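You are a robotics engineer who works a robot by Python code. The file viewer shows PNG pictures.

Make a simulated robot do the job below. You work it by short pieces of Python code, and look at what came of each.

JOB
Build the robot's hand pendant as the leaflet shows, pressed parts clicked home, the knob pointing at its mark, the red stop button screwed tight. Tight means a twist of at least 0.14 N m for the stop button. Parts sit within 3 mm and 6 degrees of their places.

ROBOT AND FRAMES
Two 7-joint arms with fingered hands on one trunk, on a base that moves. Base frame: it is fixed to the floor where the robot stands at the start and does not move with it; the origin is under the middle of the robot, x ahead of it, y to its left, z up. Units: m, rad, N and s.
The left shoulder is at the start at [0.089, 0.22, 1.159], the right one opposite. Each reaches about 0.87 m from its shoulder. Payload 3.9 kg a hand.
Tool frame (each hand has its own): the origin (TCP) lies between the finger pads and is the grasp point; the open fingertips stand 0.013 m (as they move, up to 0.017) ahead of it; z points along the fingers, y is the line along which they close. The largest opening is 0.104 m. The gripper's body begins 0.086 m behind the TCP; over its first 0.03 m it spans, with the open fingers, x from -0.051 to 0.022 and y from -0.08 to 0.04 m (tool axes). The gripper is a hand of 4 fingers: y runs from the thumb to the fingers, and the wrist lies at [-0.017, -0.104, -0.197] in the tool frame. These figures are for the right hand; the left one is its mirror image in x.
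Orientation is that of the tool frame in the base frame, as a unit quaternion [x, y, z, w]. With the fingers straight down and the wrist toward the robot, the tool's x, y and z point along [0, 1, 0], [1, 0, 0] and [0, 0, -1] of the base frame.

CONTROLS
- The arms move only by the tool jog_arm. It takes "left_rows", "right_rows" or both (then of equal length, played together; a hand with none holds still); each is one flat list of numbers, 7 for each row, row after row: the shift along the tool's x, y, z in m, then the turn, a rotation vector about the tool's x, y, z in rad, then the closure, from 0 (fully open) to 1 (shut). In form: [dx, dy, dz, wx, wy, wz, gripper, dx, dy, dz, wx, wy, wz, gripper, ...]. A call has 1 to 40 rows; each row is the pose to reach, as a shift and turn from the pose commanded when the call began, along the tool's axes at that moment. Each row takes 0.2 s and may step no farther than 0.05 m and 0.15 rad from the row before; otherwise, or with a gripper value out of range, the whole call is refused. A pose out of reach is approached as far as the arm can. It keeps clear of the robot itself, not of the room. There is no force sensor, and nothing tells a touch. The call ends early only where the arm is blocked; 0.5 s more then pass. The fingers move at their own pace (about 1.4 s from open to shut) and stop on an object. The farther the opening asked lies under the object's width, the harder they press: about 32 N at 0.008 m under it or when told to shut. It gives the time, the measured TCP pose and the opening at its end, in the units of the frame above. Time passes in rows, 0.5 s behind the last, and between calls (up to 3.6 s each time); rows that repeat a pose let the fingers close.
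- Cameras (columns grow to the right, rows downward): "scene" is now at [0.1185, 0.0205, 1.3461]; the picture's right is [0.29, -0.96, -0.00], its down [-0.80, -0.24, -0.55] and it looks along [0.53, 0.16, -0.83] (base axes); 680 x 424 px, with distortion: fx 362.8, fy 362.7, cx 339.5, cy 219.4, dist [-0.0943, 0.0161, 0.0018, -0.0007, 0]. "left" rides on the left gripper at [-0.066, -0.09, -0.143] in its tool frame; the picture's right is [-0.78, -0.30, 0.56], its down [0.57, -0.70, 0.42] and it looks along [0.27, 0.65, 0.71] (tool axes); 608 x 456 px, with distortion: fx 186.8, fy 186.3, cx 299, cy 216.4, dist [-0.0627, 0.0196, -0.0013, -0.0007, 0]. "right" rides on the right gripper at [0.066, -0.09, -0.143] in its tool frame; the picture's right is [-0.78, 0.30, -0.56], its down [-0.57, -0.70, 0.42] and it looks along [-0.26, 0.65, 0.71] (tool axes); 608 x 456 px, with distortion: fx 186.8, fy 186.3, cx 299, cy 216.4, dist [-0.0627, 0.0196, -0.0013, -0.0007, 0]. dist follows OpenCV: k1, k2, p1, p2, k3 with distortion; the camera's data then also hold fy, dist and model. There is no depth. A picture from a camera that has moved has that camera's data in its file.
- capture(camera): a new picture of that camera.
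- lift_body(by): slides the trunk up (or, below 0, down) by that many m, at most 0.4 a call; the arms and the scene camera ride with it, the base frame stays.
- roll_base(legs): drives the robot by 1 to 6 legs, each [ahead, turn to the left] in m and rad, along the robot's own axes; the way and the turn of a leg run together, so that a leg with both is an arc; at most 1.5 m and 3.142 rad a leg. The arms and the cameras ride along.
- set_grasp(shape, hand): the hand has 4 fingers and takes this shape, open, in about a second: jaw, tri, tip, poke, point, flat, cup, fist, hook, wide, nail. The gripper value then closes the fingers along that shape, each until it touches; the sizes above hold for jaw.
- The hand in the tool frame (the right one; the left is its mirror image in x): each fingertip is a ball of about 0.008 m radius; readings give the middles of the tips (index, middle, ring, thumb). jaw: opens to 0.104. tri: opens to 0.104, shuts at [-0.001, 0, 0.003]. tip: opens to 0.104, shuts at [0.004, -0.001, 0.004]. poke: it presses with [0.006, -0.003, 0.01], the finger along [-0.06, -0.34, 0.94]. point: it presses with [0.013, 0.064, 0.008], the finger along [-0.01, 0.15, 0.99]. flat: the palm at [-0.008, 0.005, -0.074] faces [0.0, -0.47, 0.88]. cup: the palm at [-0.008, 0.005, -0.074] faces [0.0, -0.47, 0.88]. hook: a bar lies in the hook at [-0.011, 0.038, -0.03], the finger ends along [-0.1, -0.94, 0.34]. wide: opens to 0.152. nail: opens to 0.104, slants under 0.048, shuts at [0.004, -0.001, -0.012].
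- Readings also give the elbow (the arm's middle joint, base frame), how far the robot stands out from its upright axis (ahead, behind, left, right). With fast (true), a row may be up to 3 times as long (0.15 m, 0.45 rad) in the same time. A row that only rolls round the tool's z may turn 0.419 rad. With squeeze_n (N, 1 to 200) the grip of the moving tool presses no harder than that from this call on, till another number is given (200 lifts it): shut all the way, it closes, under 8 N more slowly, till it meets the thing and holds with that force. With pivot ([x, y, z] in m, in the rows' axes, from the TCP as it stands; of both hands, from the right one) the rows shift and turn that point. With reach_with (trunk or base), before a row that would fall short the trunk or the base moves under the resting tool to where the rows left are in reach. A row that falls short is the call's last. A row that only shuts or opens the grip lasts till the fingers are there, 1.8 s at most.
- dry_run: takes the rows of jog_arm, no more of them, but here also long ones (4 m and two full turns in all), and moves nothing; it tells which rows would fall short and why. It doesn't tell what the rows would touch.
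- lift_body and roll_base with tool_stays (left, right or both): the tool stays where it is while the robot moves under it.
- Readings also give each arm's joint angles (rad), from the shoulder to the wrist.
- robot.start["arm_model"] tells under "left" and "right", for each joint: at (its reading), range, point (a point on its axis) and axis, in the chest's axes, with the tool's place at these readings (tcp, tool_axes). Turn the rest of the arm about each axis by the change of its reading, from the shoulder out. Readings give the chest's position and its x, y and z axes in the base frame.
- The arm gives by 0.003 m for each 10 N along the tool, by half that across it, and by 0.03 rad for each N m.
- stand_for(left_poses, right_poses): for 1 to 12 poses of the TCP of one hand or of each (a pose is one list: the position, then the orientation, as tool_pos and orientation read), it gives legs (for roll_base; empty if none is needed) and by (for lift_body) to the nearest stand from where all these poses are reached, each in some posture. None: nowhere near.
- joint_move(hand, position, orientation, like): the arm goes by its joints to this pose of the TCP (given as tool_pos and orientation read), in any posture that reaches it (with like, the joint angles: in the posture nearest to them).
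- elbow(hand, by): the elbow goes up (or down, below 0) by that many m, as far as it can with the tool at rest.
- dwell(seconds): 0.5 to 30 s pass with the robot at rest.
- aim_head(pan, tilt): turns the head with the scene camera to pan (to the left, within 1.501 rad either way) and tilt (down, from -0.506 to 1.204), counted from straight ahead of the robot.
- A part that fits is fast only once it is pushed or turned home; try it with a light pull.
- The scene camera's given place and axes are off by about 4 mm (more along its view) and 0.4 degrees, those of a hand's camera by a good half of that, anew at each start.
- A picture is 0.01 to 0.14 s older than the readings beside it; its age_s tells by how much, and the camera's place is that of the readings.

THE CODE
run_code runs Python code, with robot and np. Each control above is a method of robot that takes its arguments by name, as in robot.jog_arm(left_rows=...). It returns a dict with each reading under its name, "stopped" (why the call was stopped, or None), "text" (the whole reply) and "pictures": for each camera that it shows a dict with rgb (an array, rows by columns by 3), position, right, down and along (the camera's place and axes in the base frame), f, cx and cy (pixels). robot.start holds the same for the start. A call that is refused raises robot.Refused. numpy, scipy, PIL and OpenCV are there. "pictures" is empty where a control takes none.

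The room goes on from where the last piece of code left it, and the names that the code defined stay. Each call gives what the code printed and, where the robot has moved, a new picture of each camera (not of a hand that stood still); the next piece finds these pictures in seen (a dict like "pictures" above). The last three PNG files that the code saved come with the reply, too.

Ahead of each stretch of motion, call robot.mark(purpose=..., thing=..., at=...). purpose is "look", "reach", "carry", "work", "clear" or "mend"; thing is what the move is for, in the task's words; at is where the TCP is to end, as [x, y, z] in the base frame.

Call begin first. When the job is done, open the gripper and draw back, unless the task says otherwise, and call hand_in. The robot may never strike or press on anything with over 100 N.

Request:
begin()

```text
The code runs in /workdir/runs/start0.
time_s: 0.0
left_tool_pos: [0.5354, 0.0709, 1.1284]
left_orientation: [0.707, 0.707, 0.0, 0.0]
left_finger_gap: 0.1041
left_shape: jaw
left_fingertips: [[-0.0116, 0.0592, 0.0025], [0.0115, 0.0606, 0.0046], [0.0351, 0.0607, -0.0003], [-0.0001, -0.0607, 0.001]]
left_joint angles: [1.131, 0.717, -0.562, 2.129, 0.906, -2.011, 1.161]
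left_elbow: [0.3455, 0.3448, 1.1032]
right_tool_pos: [0.4661, -0.3869, 1.1353]
right_orientation: [0.707, 0.707, -0.001, 0.0]
right_finger_gap: 0.1038
right_shape: jaw
right_fingertips: [[0.0123, 0.0587, 0.0037], [-0.011, 0.0593, 0.0035], [-0.0354, 0.0592, -0.0002], [0.0, -0.06, 0.0007]]
right_joint angles: [-0.084, 1.499, 0.648, 2.211, 1.496, -1.531, 0.576]
right_elbow: [0.0887, -0.5139, 1.1426]
trunk travel left (down, up): [-0.6, 0.34]
robot x, y, heading: [-0.0019, 0.0003, -0.004]
stands out: [0.612, 0.235, 0.42, 0.581]
chest position: [0.0002, 0.0002, 1.1472]
chest axes: [[1.0, 0.0, -0.0002], [0.0, 1.0, 0.0001], [0.0002, -0.0001, 1.0]]
head pan, tilt: [0.295, 0.984]
at 0 s; pictures: scene, right, left
```

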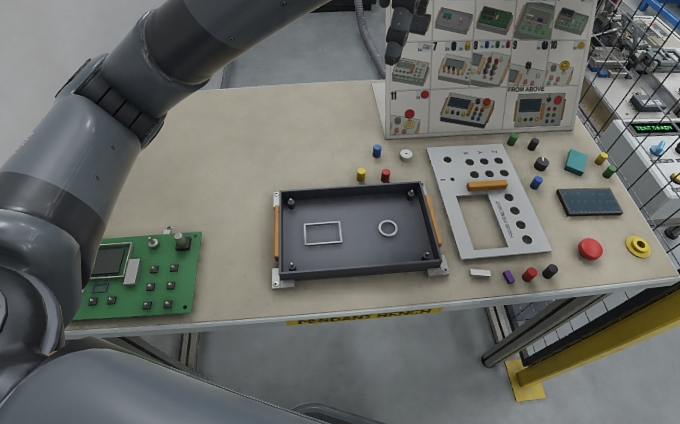

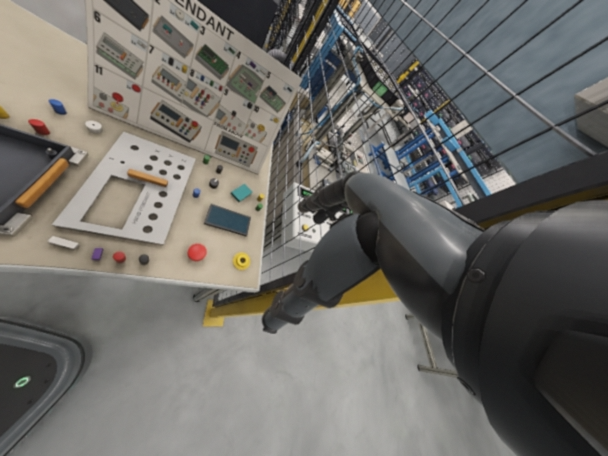

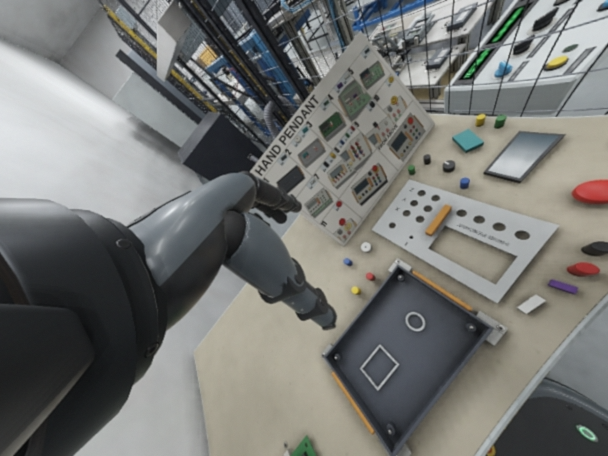

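```python
import numpy as np, cv2, os, json
from PIL import Image
print(os.getcwd())
print(robot.start.keys())
for k,v in robot.start['pictures'].items():
    print(k,{a:(b if a!='rgb' else b.shape) for a,b in v.items()})
print(robot.start['arm_model'])
def crop(pic,x0,y0,x1,y1,s,name):
    a=pic['rgb'] if isinstance(pic,dict) else pic
    im=Image.fromarray(np.asarray(a)[y0:y1,x0:x1].astype(np.uint8))
    im=im.resize((int((x1-x0)*s),int((y1-y0)*s)),Image.BICUBIC)
    im.save(name)
P0=robot.start['pictures']
crop(P0['scene'],370,0,600,145,5,'a.png')
crop(P0['right'],70,0,310,180,5,'b.png')
crop(P0['left'],240,30,450,250,5,'c.png')
```

```text
/workdir/runs/start0
dict_keys(['stopped', 'text', 'time_s', 'left_tool_pos', 'left_orientation', 'left_finger_gap', 'left_shape', 'left_fingertips', 'left_joint angles', 'left_elbow', 'right_tool_pos', 'right_orientation', 'right_finger_gap', 'right_shape', 'right_fingertips', 'right_joint angles', 'right_elbow', 'trunk travel left (down, up)', 'robot x, y, heading', 'stands out', 'chest position', 'chest axes', 'head pan, tilt', 'pictures', 'arm_model'])
scene {'position': array([0.1185, 0.0205, 1.3461]), 'right': array([ 2.902e-01, -9.570e-01, -1.000e-04]), 'down': array([-0.7973, -0.2417, -0.553 ]), 'along': array([ 0.5292,  0.1606, -0.8332]), 'f': 362.8, 'cx': 339.5, 'cy': 219.4, 'fy': 362.7, 'dist': array([-0.0943,  0.0161,  0.0018, -0.0007,  0.    ]), 'model': 'radial', 'age_s': 0.046, 'rgb': (424, 680, 3)}
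right {'position': array([ 0.3748, -0.3213,  1.2799]), 'right': array([ 0.297 , -0.7758,  0.5567]), 'down': array([-0.6994, -0.5737, -0.4263]), 'along': array([ 0.6501, -0.2627, -0.7129]), 'f': 186.8, 'cx': 299.0, 'cy': 216.4, 'fy': 186.3, 'dist': array([-0.0627,  0.0196, -0.0013, -0.0007,  0.    ]), 'model': 'radial', 'age_s': 0.044, 'rgb': (456, 608, 3)}
left {'position': array([0.4435, 0.0061, 1.2728]), 'right': array([-0.2972, -0.7744, -0.5584]), 'down': array([-0.7   ,  0.5745, -0.4242]), 'along': array([ 0.6493,  0.2649, -0.7129]), 'f': 186.8, 'cx': 299.0, 'cy': 216.4, 'fy': 186.3, 'dist': array([-0.0627,  0.0196, -0.0013, -0.0007,  0.    ]), 'model': 'radial', 'age_s': 0.019, 'rgb': (456, 608, 3)}
{'left': {'at': [1.13167, 0.71663, -0.56269, 2.1286, 0.9053, -2.0101, 1.16012], 'range': [[-1.15192, 2.96706], [-0.40143, 2.56563], [-2.56563, 2.56563], [0.03491, 2.51327], [-2.86234, 2.86234], [-2.00713, 2.00713], [-3.00197, 3.00197]], 'point': [[0.0698, 0.1537, 0.0001], [0.0884, 0.2197, 0.0113], [0.1602, 0.2632, -0.0105], [0.3443, 0.3449, -0.0465], [0.3775, 0.2566, 0.0157], [0.4301, 0.0888, 0.1789], [0.4633, 0.0888, 0.1349]], 'axis': [[0.0, -0.9554, -0.2954], [0.4249, -0.2674, 0.8648], [-0.8278, -0.5015, 0.2517], [0.0832, -0.5533, -0.8288], [-0.0326, 0.8298, -0.5572], [-0.7321, -0.3993, -0.5519], [-0.602, 0.0001, 0.7985]], 'slides': [False, False, False, False, False, False, False], 'tcp': [0.5346, 0.072, -0.0177], 'tool_axes': [[0.0, 1.0, -0.0001], [1.0, 0.0, 0.0002], [0.0002, -0.0001, -1.0]]}, 'right': {'at': [-0.08378, 1.49994, 0.64804, 2.21081, 1.49505, -1.5303, 0.57648], 'range': [[-1.15192, 2.96706], [-0.40143, 2.56563], [-2.56563, 2.56563], [0.03491, 2.51327], [-2.86234, 2.86234], [-2.00713, 2.00713], [-3.00197, 3.00197]], 'point': [[0.0698, -0.1534, 0.0001], [0.0681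, -0.2229, 0.0002], [0.0655, -0.3094, -0.0059], [0.0844, -0.5131, -0.0039], [0.1742, -0.4786, 0.0554], [0.3617, -0.4039, 0.185], [0.3948, -0.4039, 0.141]], 'axis': [[0.0, -0.9553, 0.2956], [-0.9965, 0.0247, 0.0797], [-0.0303, -0.9971, -0.0695], [-0.5395, -0.0422, 0.8409], [0.693, 0.545, 0.4719], [0.436, -0.8381, 0.3277], [0.6017, 0.0007, -0.7987]], 'slides': [False, False, False, False, False, False, False], 'tcp': [0.4661, -0.387, -0.0116], 'tool_axes': [[-0.0009, 1.0, 0.0003], [1.0, 0.0009, -0.0001], [-0.0001, 0.0003, -1.0]]}}
at 0 s; pictures: a.png, b.png, c.png
```

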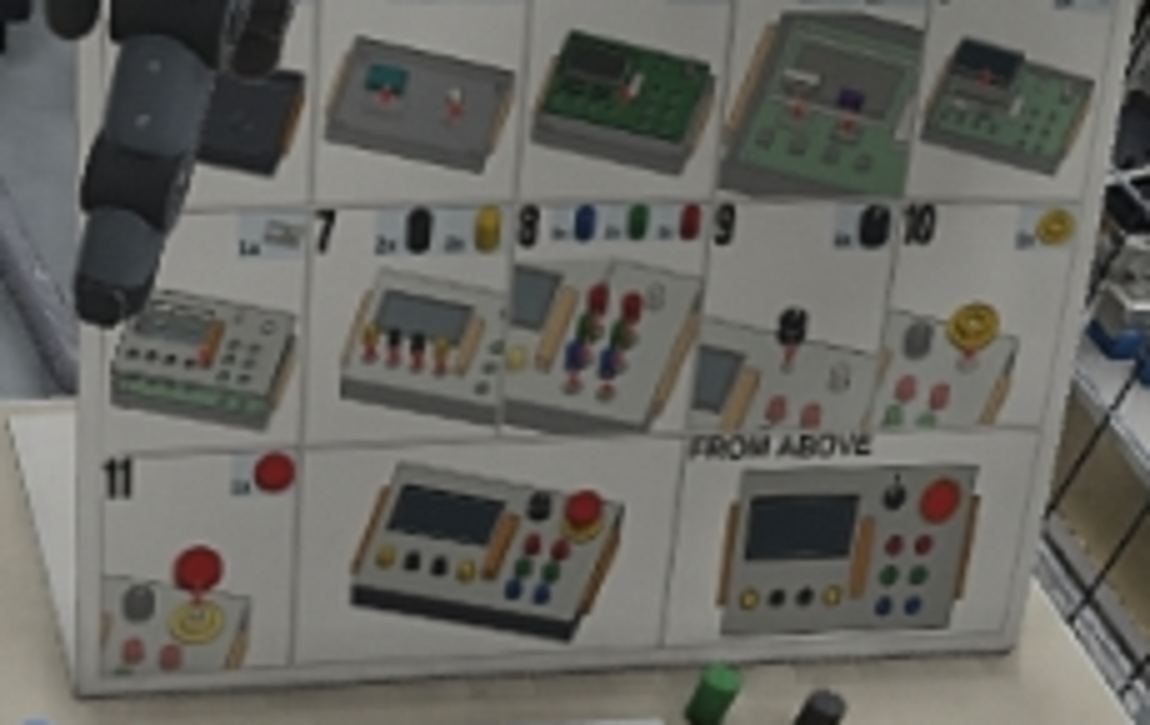

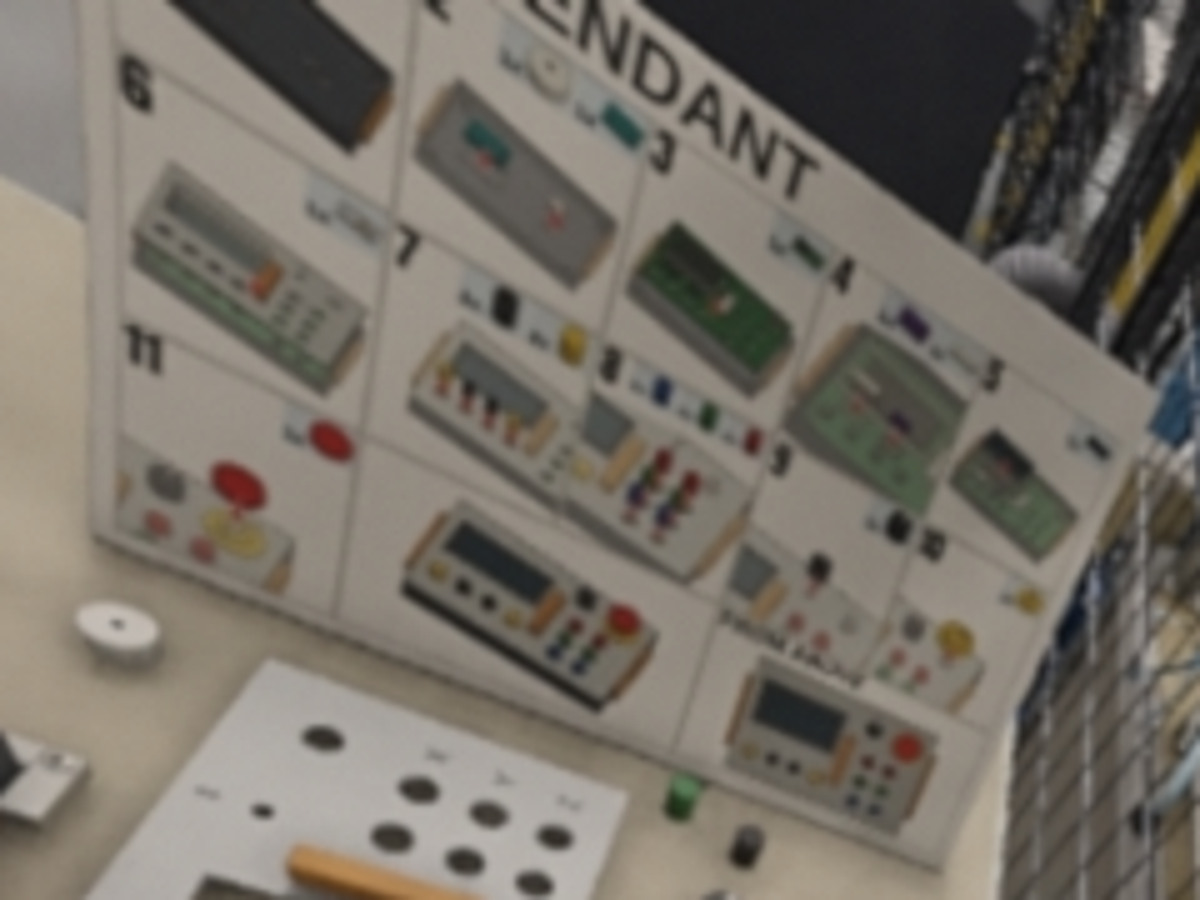

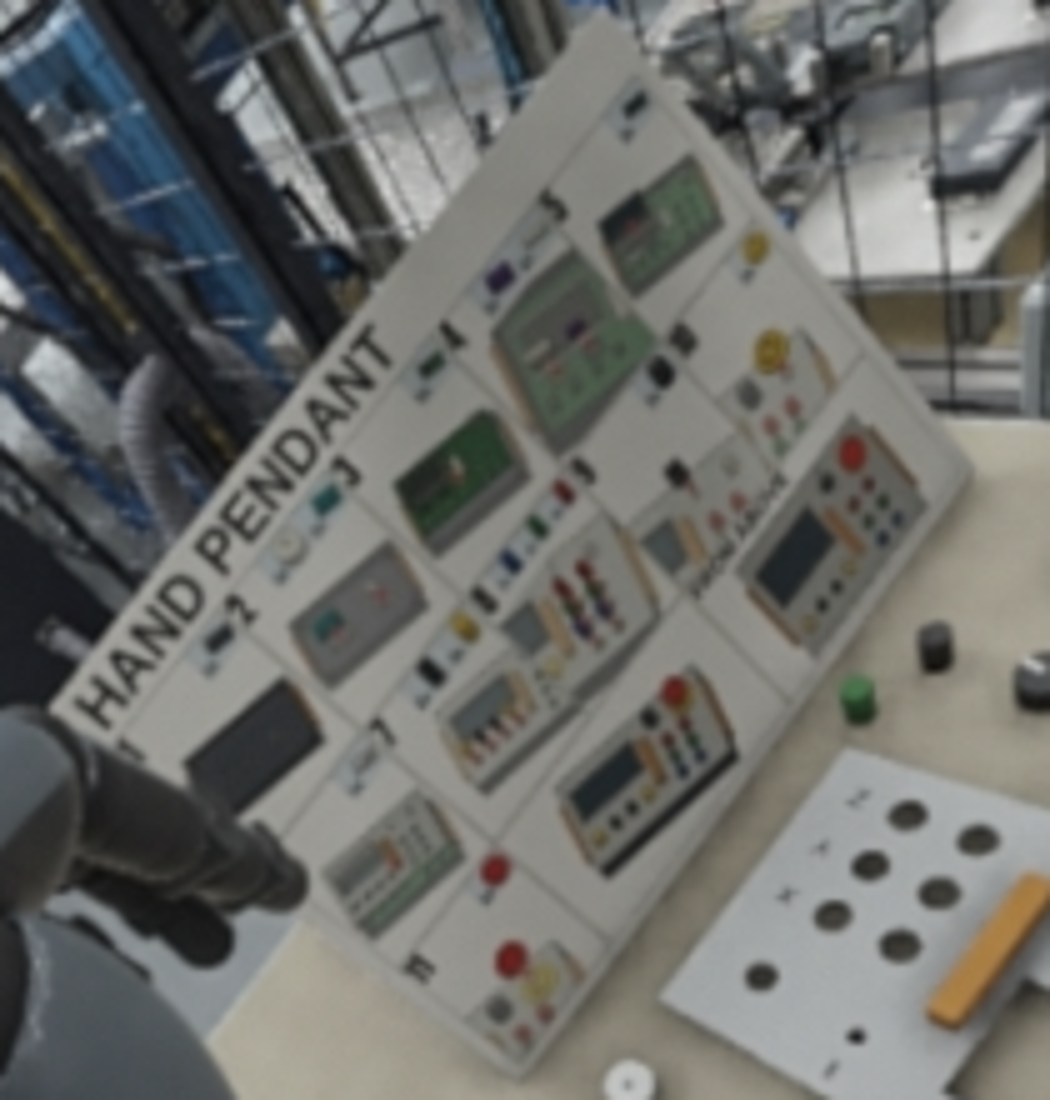

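```python
crop(P0['scene'],410,120,680,300,5,'a.png')
crop(P0['scene'],250,135,470,300,6,'b.png')
crop(P0['scene'],60,215,220,330,7,'c.png')
```

```text
at 0 s; pictures: a.png, b.png, c.png
```

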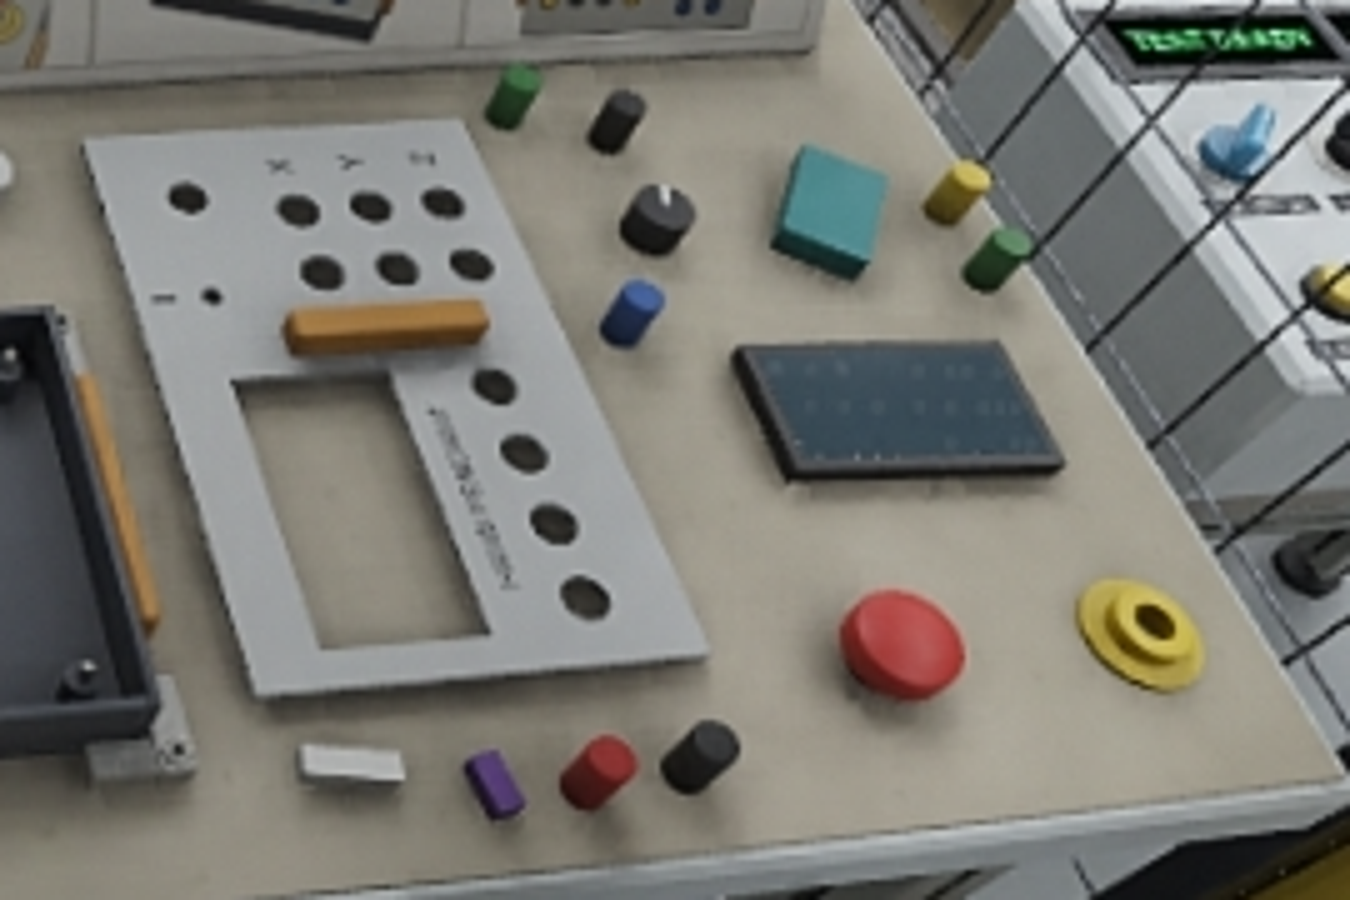

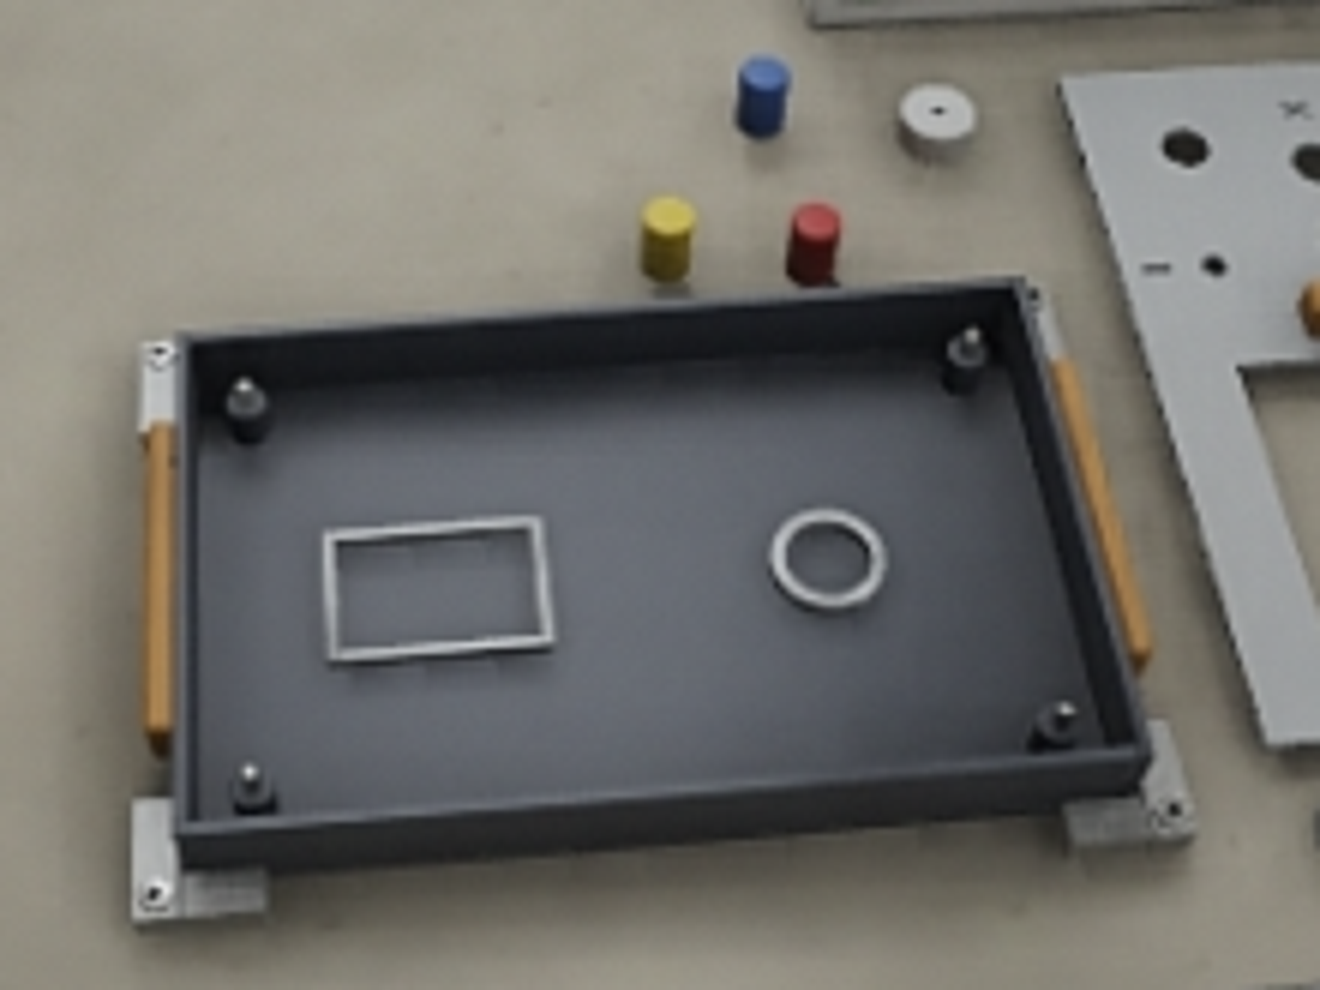

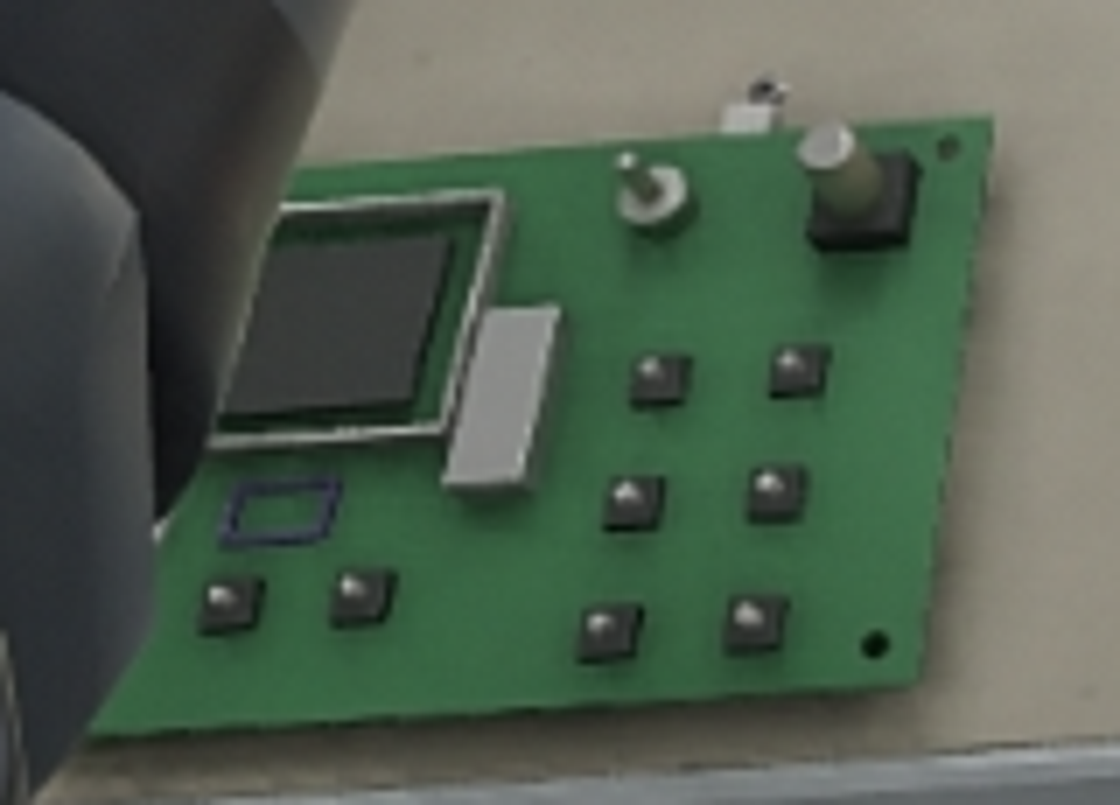

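```python
from scipy.spatial.transform import Rotation as Rot
from scipy.optimize import least_squares
np.set_printoptions(precision=4,suppress=True,linewidth=150)
def camK(p): return np.array([[p['f'],0,p['cx']],[0,p['fy'],p['cy']],[0,0,1.]])
def camR(p):
    R=np.array([p['right'],p['down'],p['along']],float)
    u,s,vt=np.linalg.svd(R); return u@vt
def ray(p,uv):
    uv=np.asarray(uv,float).reshape(-1,1,2)
    n=cv2.undistortPointsIter(uv,camK(p),np.array(p['dist'],float),None,None,(cv2.TERM_CRITERIA_COUNT|cv2.TERM_CRITERIA_EPS,100,1e-9)).reshape(-1,2)
    d=np.c_[n,np.ones(len(n))]@camR(p)
    d/=np.linalg.norm(d,axis=1)[:,None]
    return d
def proj(p,X):
    X=np.asarray(X,float).reshape(-1,3)
    Xc=(X-np.array(p['position']))@camR(p).T
    uv,_=cv2.projectPoints(Xc.reshape(-1,1,3),np.zeros(3),np.zeros(3),camK(p),np.array(p['dist'],float))
    return uv.reshape(-1,2)
def onz(p,uv,z):
    d=ray(p,uv); o=np.array(p['position'])
    t=(z-o[2])/d[:,2]
    r=o+d*t[:,None]
    return r if len(r)>1 else r[0]
def tri(obs):
    A=np.zeros((3,3));b=np.zeros(3)
    for p,uv in obs:
        d=ray(p,uv)[0];M=np.eye(3)-np.outer(d,d)
        A+=M;b+=M@np.array(p['position'])
    X=np.linalg.solve(A,b)
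    return X,[np.round(proj(p,X)[0]-np.array(uv),2) for p,uv in obs]
from PIL import ImageDraw
def gcrop(pic,x0,y0,x1,y1,s,name,step=10,pts=None,gamma=1.0):
    a=pic['rgb'] if isinstance(pic,dict) else pic
    a=np.asarray(a)[y0:y1,x0:x1].astype(np.float32)
    if gamma!=1: a=255*(a/255)**gamma
    im=Image.fromarray(a.astype(np.uint8))
    im=im.resize((int((x1-x0)*s),int((y1-y0)*s)),Image.BICUBIC)
    d=ImageDraw.Draw(im)
    for x in range((x0//step+1)*step,x1,step):
        X=(x-x0+.5)*s; d.line([(X,0),(X,8)],fill=(255,255,0)); d.text((X+2,8),str(x),fill=(255,255,0))
    for y in range((y0//step+1)*step,y1,step):
        Y=(y-y0+.5)*s; d.line([(0,Y),(8,Y)],fill=(255,255,0)); d.text((10,Y-5),str(y),fill=(255,255,0))
    if pts is not None:
        for u,v in np.asarray(pts).reshape(-1,2):
            X=(u-x0+.5)*s;Y=(v-y0+.5)*s
            d.line([(X-4,Y),(X+4,Y)],fill=(255,0,255));d.line([(X,Y-4),(X,Y+4)],fill=(255,0,255))
    im.save(name)
def c2p(X,Y,x0,y0,s): return (X/s+x0-.5,Y/s+y0-.5)
crop(P0['right'],0,100,280,280,5,'a.png')
crop(P0['left'],360,100,608,330,5,'b.png')
crop(P0['left'],270,230,520,456,5,'c.png')
```

```text
at 0 s; pictures: a.png, b.png, c.png
```

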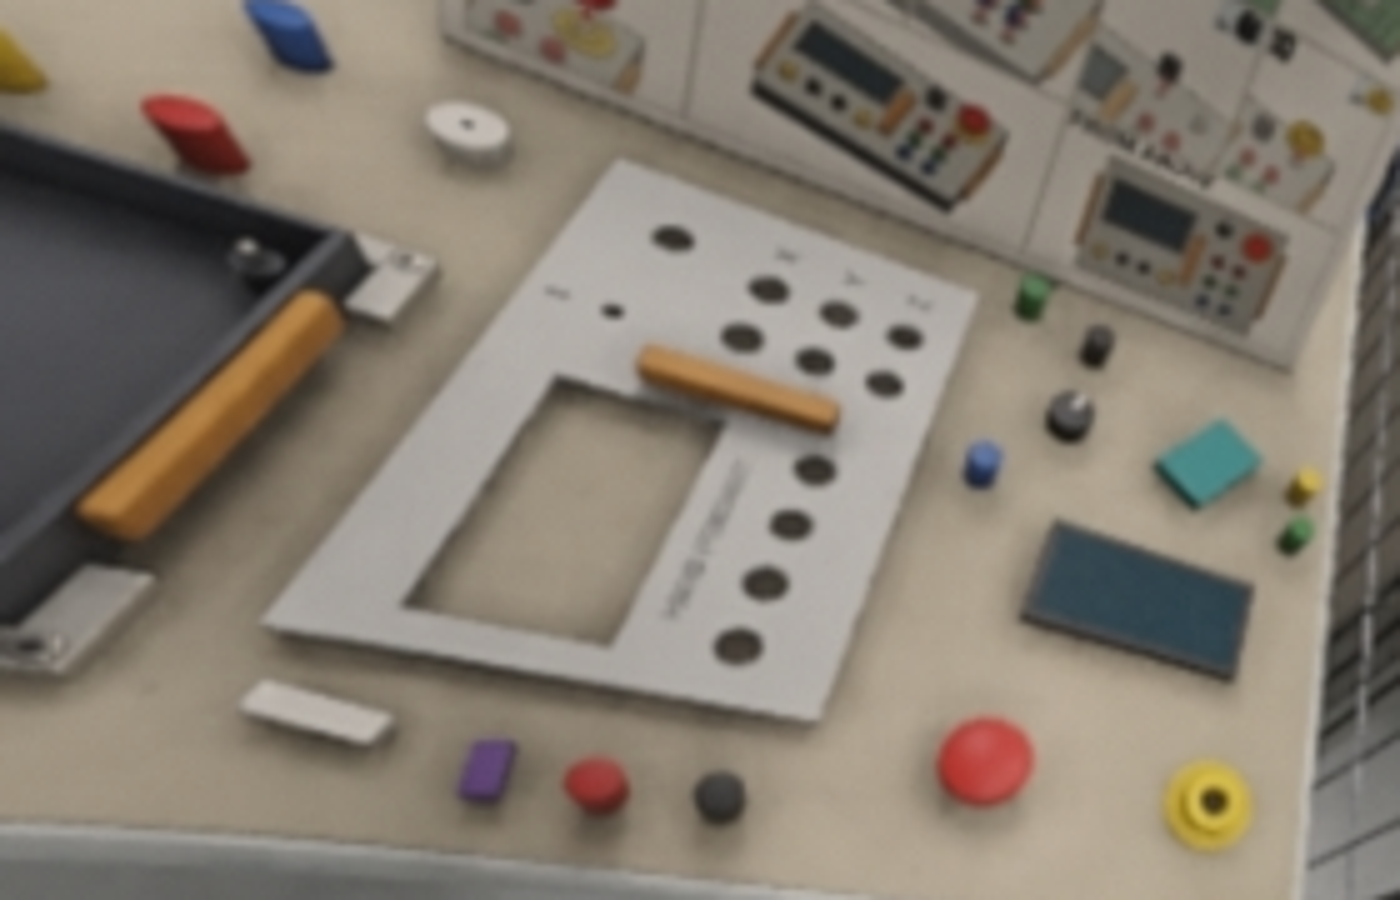

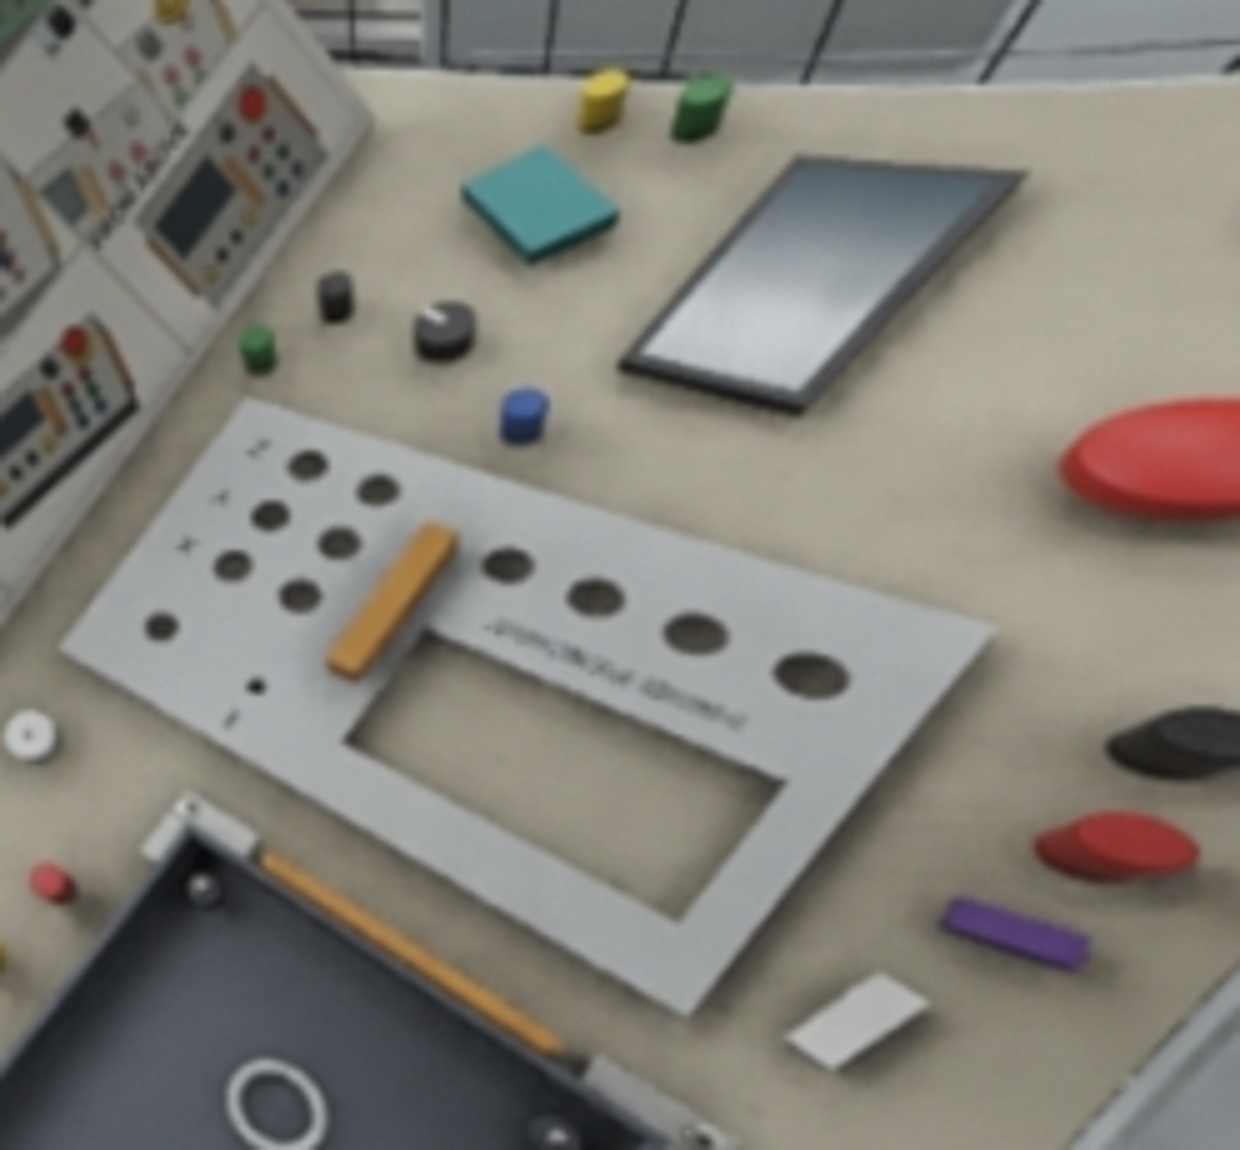

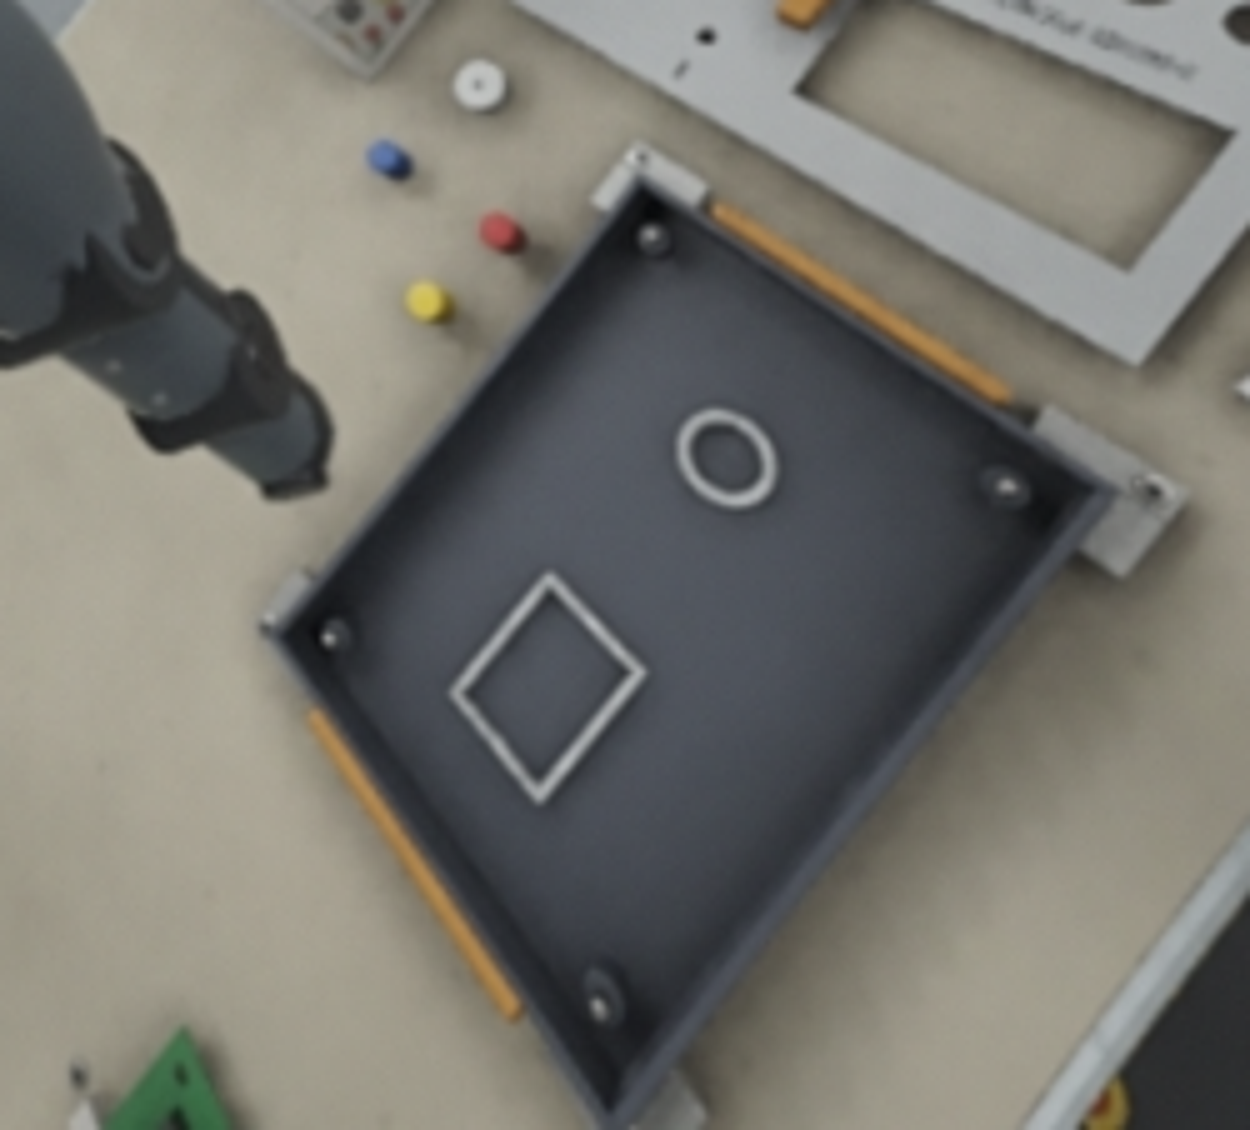

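```python
S,Rr,L=P0['scene'],P0['right'],P0['left']
sa=lambda X,Y:c2p(X,Y,410,120,5)
sb=lambda X,Y:c2p(X,Y,250,135,6)
sc=lambda X,Y:c2p(X,Y,60,215,7)
ra=lambda X,Y:c2p(X,Y,0,100,5)
lb=lambda X,Y:c2p(X,Y,360,100,5)
lc=lambda X,Y:c2p(X,Y,270,230,5)
F0={
'p_stop':(sa(187,198),ra(673,238),lb(161,626)),
'p_f1':(sa(298,210),ra(768,290),lb(232,566)),
'p_f2':(sa(370,206),ra(838,314),lb(270,515)),
'p_f3':(sa(444,202),ra(905,337),lb(308,465)),
'p_n1':(sa(322,272),ra(742,338),lb(300,596)),
'p_n2':(sa(397,268),ra(814,361),lb(339,543)),
'p_n3':(sa(472,264),ra(885,384),lb(378,490)),
'p_knob':(sa(212,296),ra(612,311),lb(256,686)),
'p_r1':(sa(493,386),ra(815,470),lb(507,565)),
'p_r2':(sa(524,453),ra(791,524),lb(595,597)),
'p_r3':(sa(554,524),ra(765,583),lb(696,634)),
'p_r4':(sa(586,598),ra(738,646),lb(811,675)),
'p_c1':(sa(82,140),ra(620,158),lb(60,648)),
'p_c2':(sa(462,120),ra(978,293),lb(248,397)),
'p_c3':(sa(708,654),ra(818,720),lb(998,628)),
'p_c4':(sa(255,695),ra(263,624),lb(688,1016)),
'buzz':(sb(938,110),ra(467,124),lc(478,85)),
'ring':(sb(828,557),None,lc(727,458)),
'rect1':(sb(328,535),None,lc(456,693)),
'rect2':(sb(536,522),None,lc(549,578)),
'rect3':(sb(548,639),None,lc(641,672)),
'rect4':(sb(334,655),None,lc(539,797)),
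'pin1':(sb(244,384),None,lc(329,637)),
'pin2':(sb(972,333),ra(240,247),lc(650,234)),
'pin3':(sb(1066,709),None,lc(1007,486)),
'pin4':(sb(250,771),None,lc(599,1005)),
'scr1':(sb(159,351),None,lc(268,622)),
'scr2':(sb(1034,295),ra(403,260),lc(641,158)),
'scr3':(sb(1174,809),ra(30,645),lc(1153,490)),
'pcbhole':(sc(948,147),None,lc(181,1074)),
'pcbcorner':(sc(993,117),None,lc(185,1027)),
'bat1':(sa(805,145),ra(1222,420),lb(461,190)),
'bat2':(sa(888,178),ra(1263,459),lb(542,145)),
'bat3':(sa(866,262),ra(1196,500),lb(620,207)),
'bat4':(sa(779,228),ra(1156,460),lb(531,250)),
'd1':(sa(738,347),ra(1058,520),lb(620,359)),
'd2':(sa(999,341),ra(1255,587),lb(798,156)),
'd3':(sa(1065,460),ra(1235,675),lb(1029,171)),
'd4':(sa(790,472),ra(1022,612),lb(803,402)),
'leaf1':(sb(812,25),ra(443,38),lc(371,76)),
'leaf2':(sa(812,48),ra(1289,371),lb(374,121)),
}
for k,v in F0.items():
    obs=[(p,u) for p,u in zip((S,Rr,L),v) if u is not None]
    X,e=tri(obs);print(k,X,*e)
```

```text
p_stop [ 0.6474 -0.0378  0.8289] [-0.46 -1.75] [0.02 1.22] [0.32 0.16]
p_f1 [ 0.6536 -0.0804  0.829 ] [-0.72 -1.52] [0.02 0.99] [ 0.51 -0.01]
p_f2 [ 0.6649 -0.1082  0.8291] [-0.55 -1.54] [-0.01  1.02] [0.37 0.06]
p_f3 [ 0.6758 -0.1365  0.8295] [-0.69 -1.52] [-0.11  1.06] [ 0.4  -0.14]
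p_n1 [ 0.6239 -0.0924  0.8289] [-0.64 -1.46] [-0.01  1.02] [ 0.41 -0.01]
p_n2 [ 0.6347 -0.1201  0.8295] [-0.73 -1.61] [0.01 1.08] [0.48 0.01]
p_n3 [ 0.6464 -0.1485  0.829 ] [-0.84 -1.6 ] [-0.07  1.11] [ 0.5  -0.14]
p_knob [ 0.5995 -0.0529  0.8287] [-0.69 -1.61] [0.12 1.1 ] [0.5  0.11]
p_r1 [ 0.5884 -0.1587  0.8282] [-0.85 -1.62] [0.07 1.09] [0.57 0.04]
p_r2 [ 0.5603 -0.1702  0.8287] [-1.14 -1.73] [0.15 1.15] [0.84 0.01]
p_r3 [ 0.532  -0.1815  0.8286] [-1.18 -1.7 ] [0.15 1.18] [ 0.9  -0.01]
p_r4 [ 0.5042 -0.1928  0.8285] [-1.38 -1.71] [0.2  1.19] [ 1.2  -0.03]
p_c1 [0.6673 0.0064 0.8282] [-0.22 -1.75] [-0.17  1.42] [0.06 0.06]
p_c2 [ 0.7254 -0.1418  0.8305] [-0.58 -1.79] [-0.23  1.25] [ 0.31 -0.15]
p_c3 [ 0.4945 -0.2352  0.8275] [-1.25 -1.67] [-0.03  1.35] [ 0.87 -0.23]
p_c4 [ 0.4351 -0.0871  0.8271] [-1.05 -1.71] [0.1  1.42] [0.82 0.11]
buzz [0.635  0.0424 0.8329] [-0.39 -1.52] [0.05 1.2 ] [0.25 0.09]
ring [0.4595 0.0393 0.8224] [-0.66 -0.24] [ 0.62 -0.23]
rect1 [0.426  0.1784 0.8214] [-0.49 -0.29] [ 0.48 -0.12]
rect2 [0.4481 0.123  0.8206] [-0.69 -0.36] [ 0.66 -0.19]
rect3 [0.4114 0.1079 0.821 ] [-0.51 -0.24] [ 0.5  -0.14]
rect4 [0.3892 0.1636 0.8214] [-0.68 -0.39] [ 0.69 -0.16]
pin1 [0.4591 0.2151 0.8374] [-0.42 -0.29] [ 0.41 -0.09]
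pin2 [0.5355 0.0156 0.8457] [-0.7  -1.48] [1.02 0.95] [0.74 0.57]
pin3 [ 0.4212 -0.0321  0.8375] [-1.04 -0.25] [ 1.1  -0.39]
pin4 [0.3416 0.168  0.8377] [-0.54 -0.31] [ 0.6  -0.12]
scr1 [0.4739 0.2499 0.821 ] [-0.02 -0.01] [ 0.02 -0.  ]
scr2 [0.5673 0.0003 0.8324] [-0.89 -1.71] [0.32 1.19] [0.7  0.14]
scr3 [ 0.4065 -0.0642  0.8312] [-1.42 -2.04] [0.73 1.61] [1.5  0.48]
pcbhole [0.349  0.3495 0.8211] [-0.28 -0.22] [ 0.29 -0.06]
pcbcorner [0.3603 0.3433 0.8205] [-0.26 -0.21] [ 0.28 -0.06]
bat1 [ 0.7561 -0.2834  0.8298] [-1.29 -0.91] [-0.28  0.9 ] [ 0.57 -1.02]
bat2 [ 0.748  -0.317   0.8316] [-1.03 -1.6 ] [-0.2   1.15] [ 0.51 -0.52]
bat3 [ 0.693  -0.3017  0.8351] [-0.67 -1.99] [0.06 1.12] [0.46 0.28]
bat4 [ 0.7031 -0.2703  0.8313] [-0.37 -1.34] [-0.06  0.84] [0.19 0.09]
d1 [ 0.6389 -0.2525  0.8258] [-0.81 -1.42] [-0.13  1.06] [ 0.38 -0.26]
d2 [ 0.6721 -0.3551  0.8285] [-1.03 -1.15] [-0.07  0.88] [ 0.58 -0.52]
d3 [ 0.6174 -0.3718  0.8306] [-1.19 -1.34] [-0.04  1.06] [ 0.76 -0.55]
d4 [ 0.5846 -0.2695  0.8267] [-0.48 -2.08] [0.06 1.35] [0.13 0.49]
leaf1 [0.6734 0.0901 0.8224] [ 0.53 -1.61] [0.99 1.22] [-0.17  1.17]
leaf2 [ 0.8284 -0.2958  0.8255] [-0.55 -1.28] [-0.2   0.86] [ 0.26 -0.28]
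at 0 s; pictures: none, as the robot has not moved
```

```python
DB={}   # name -> picture dict
STATE={'r':robot.start}
def keep(name,pics,r=None):
    r=r or STATE['r']
    for k,p in pics.items():
        q=dict(p);q['cam']=k
        q['reading']={a:b for a,b in r.items() if a not in('pictures','text','arm_model')}
        DB[name+'_'+k]=q
keep('s0',P0)
robot.mark(purpose='look',thing='leaflet',at=[0.5354,0.0709,1.1284])
r=robot.aim_head(pan=-0.12,tilt=0.72)
STATE['r']=r
print(r['text'])
print(r['pictures'].keys())
```

```text
time_s: 1.3
left_tool_pos: [0.5354, 0.0709, 1.1284]
left_orientation: [0.707, 0.707, 0.0, 0.0]
left_finger_gap: 0.1041
left_shape: jaw
left_fingertips: [[-0.0116, 0.0592, 0.0025], [0.0115, 0.0606, 0.0046], [0.0351, 0.0607, -0.0003], [-0.0001, -0.0607, 0.001]]
left_joint angles: [1.131, 0.717, -0.562, 2.129, 0.906, -2.011, 1.161]
left_elbow: [0.3455, 0.3448, 1.1032]
right_tool_pos: [0.4661, -0.3869, 1.1353]
right_orientation: [0.706, 0.708, -0.001, 0.0]
right_finger_gap: 0.1038
right_shape: jaw
right_fingertips: [[0.0123, 0.0587, 0.0037], [-0.011, 0.0593, 0.0035], [-0.0354, 0.0592, -0.0002], [0.0, -0.06, 0.0007]]
right_joint angles: [-0.084, 1.499, 0.648, 2.211, 1.496, -1.531, 0.576]
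right_elbow: [0.0887, -0.5139, 1.1426]
trunk travel left (down, up): [-0.6, 0.34]
robot x, y, heading: [-0.0019, 0.0003, -0.004]
stands out: [0.612, 0.235, 0.42, 0.581]
chest position: [0.0002, 0.0002, 1.1472]
chest axes: [[1.0, 0.0, -0.0001], [0.0, 1.0, 0.0001], [0.0001, -0.0001, 1.0]]
head pan, tilt: [-0.119, 0.723]
dict_keys([])
at 1 s; pictures: scene
```

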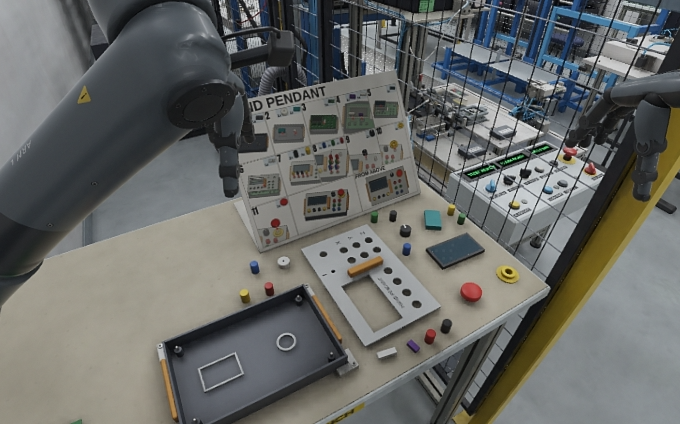

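```python
keep('s1',{'scene':seen['scene']})
print({a:(b if a!='rgb' else b.shape) for a,b in seen['scene'].items()})
crop(seen['scene'],235,70,425,175,7,'a.png')
crop(seen['scene'],235,140,425,255,7,'b.png')
crop(seen['scene'],290,195,540,375,5,'c.png')
```

```text
{'position': array([ 0.1346, -0.0103,  1.3667]), 'right': array([-0.1191, -0.9929, -0.0001]), 'down': array([-0.6562,  0.0788, -0.7505]), 'along': array([ 0.7451, -0.0893, -0.6609]), 'f': 362.8, 'cx': 339.5, 'cy': 219.4, 'fy': 362.7, 'dist': array([-0.0943,  0.0161,  0.0018, -0.0007,  0.    ]), 'model': 'radial', 'age_s': 0.03, 'rgb': (424, 680, 3)}
at 1 s; pictures: a.png, b.png, c.png
```

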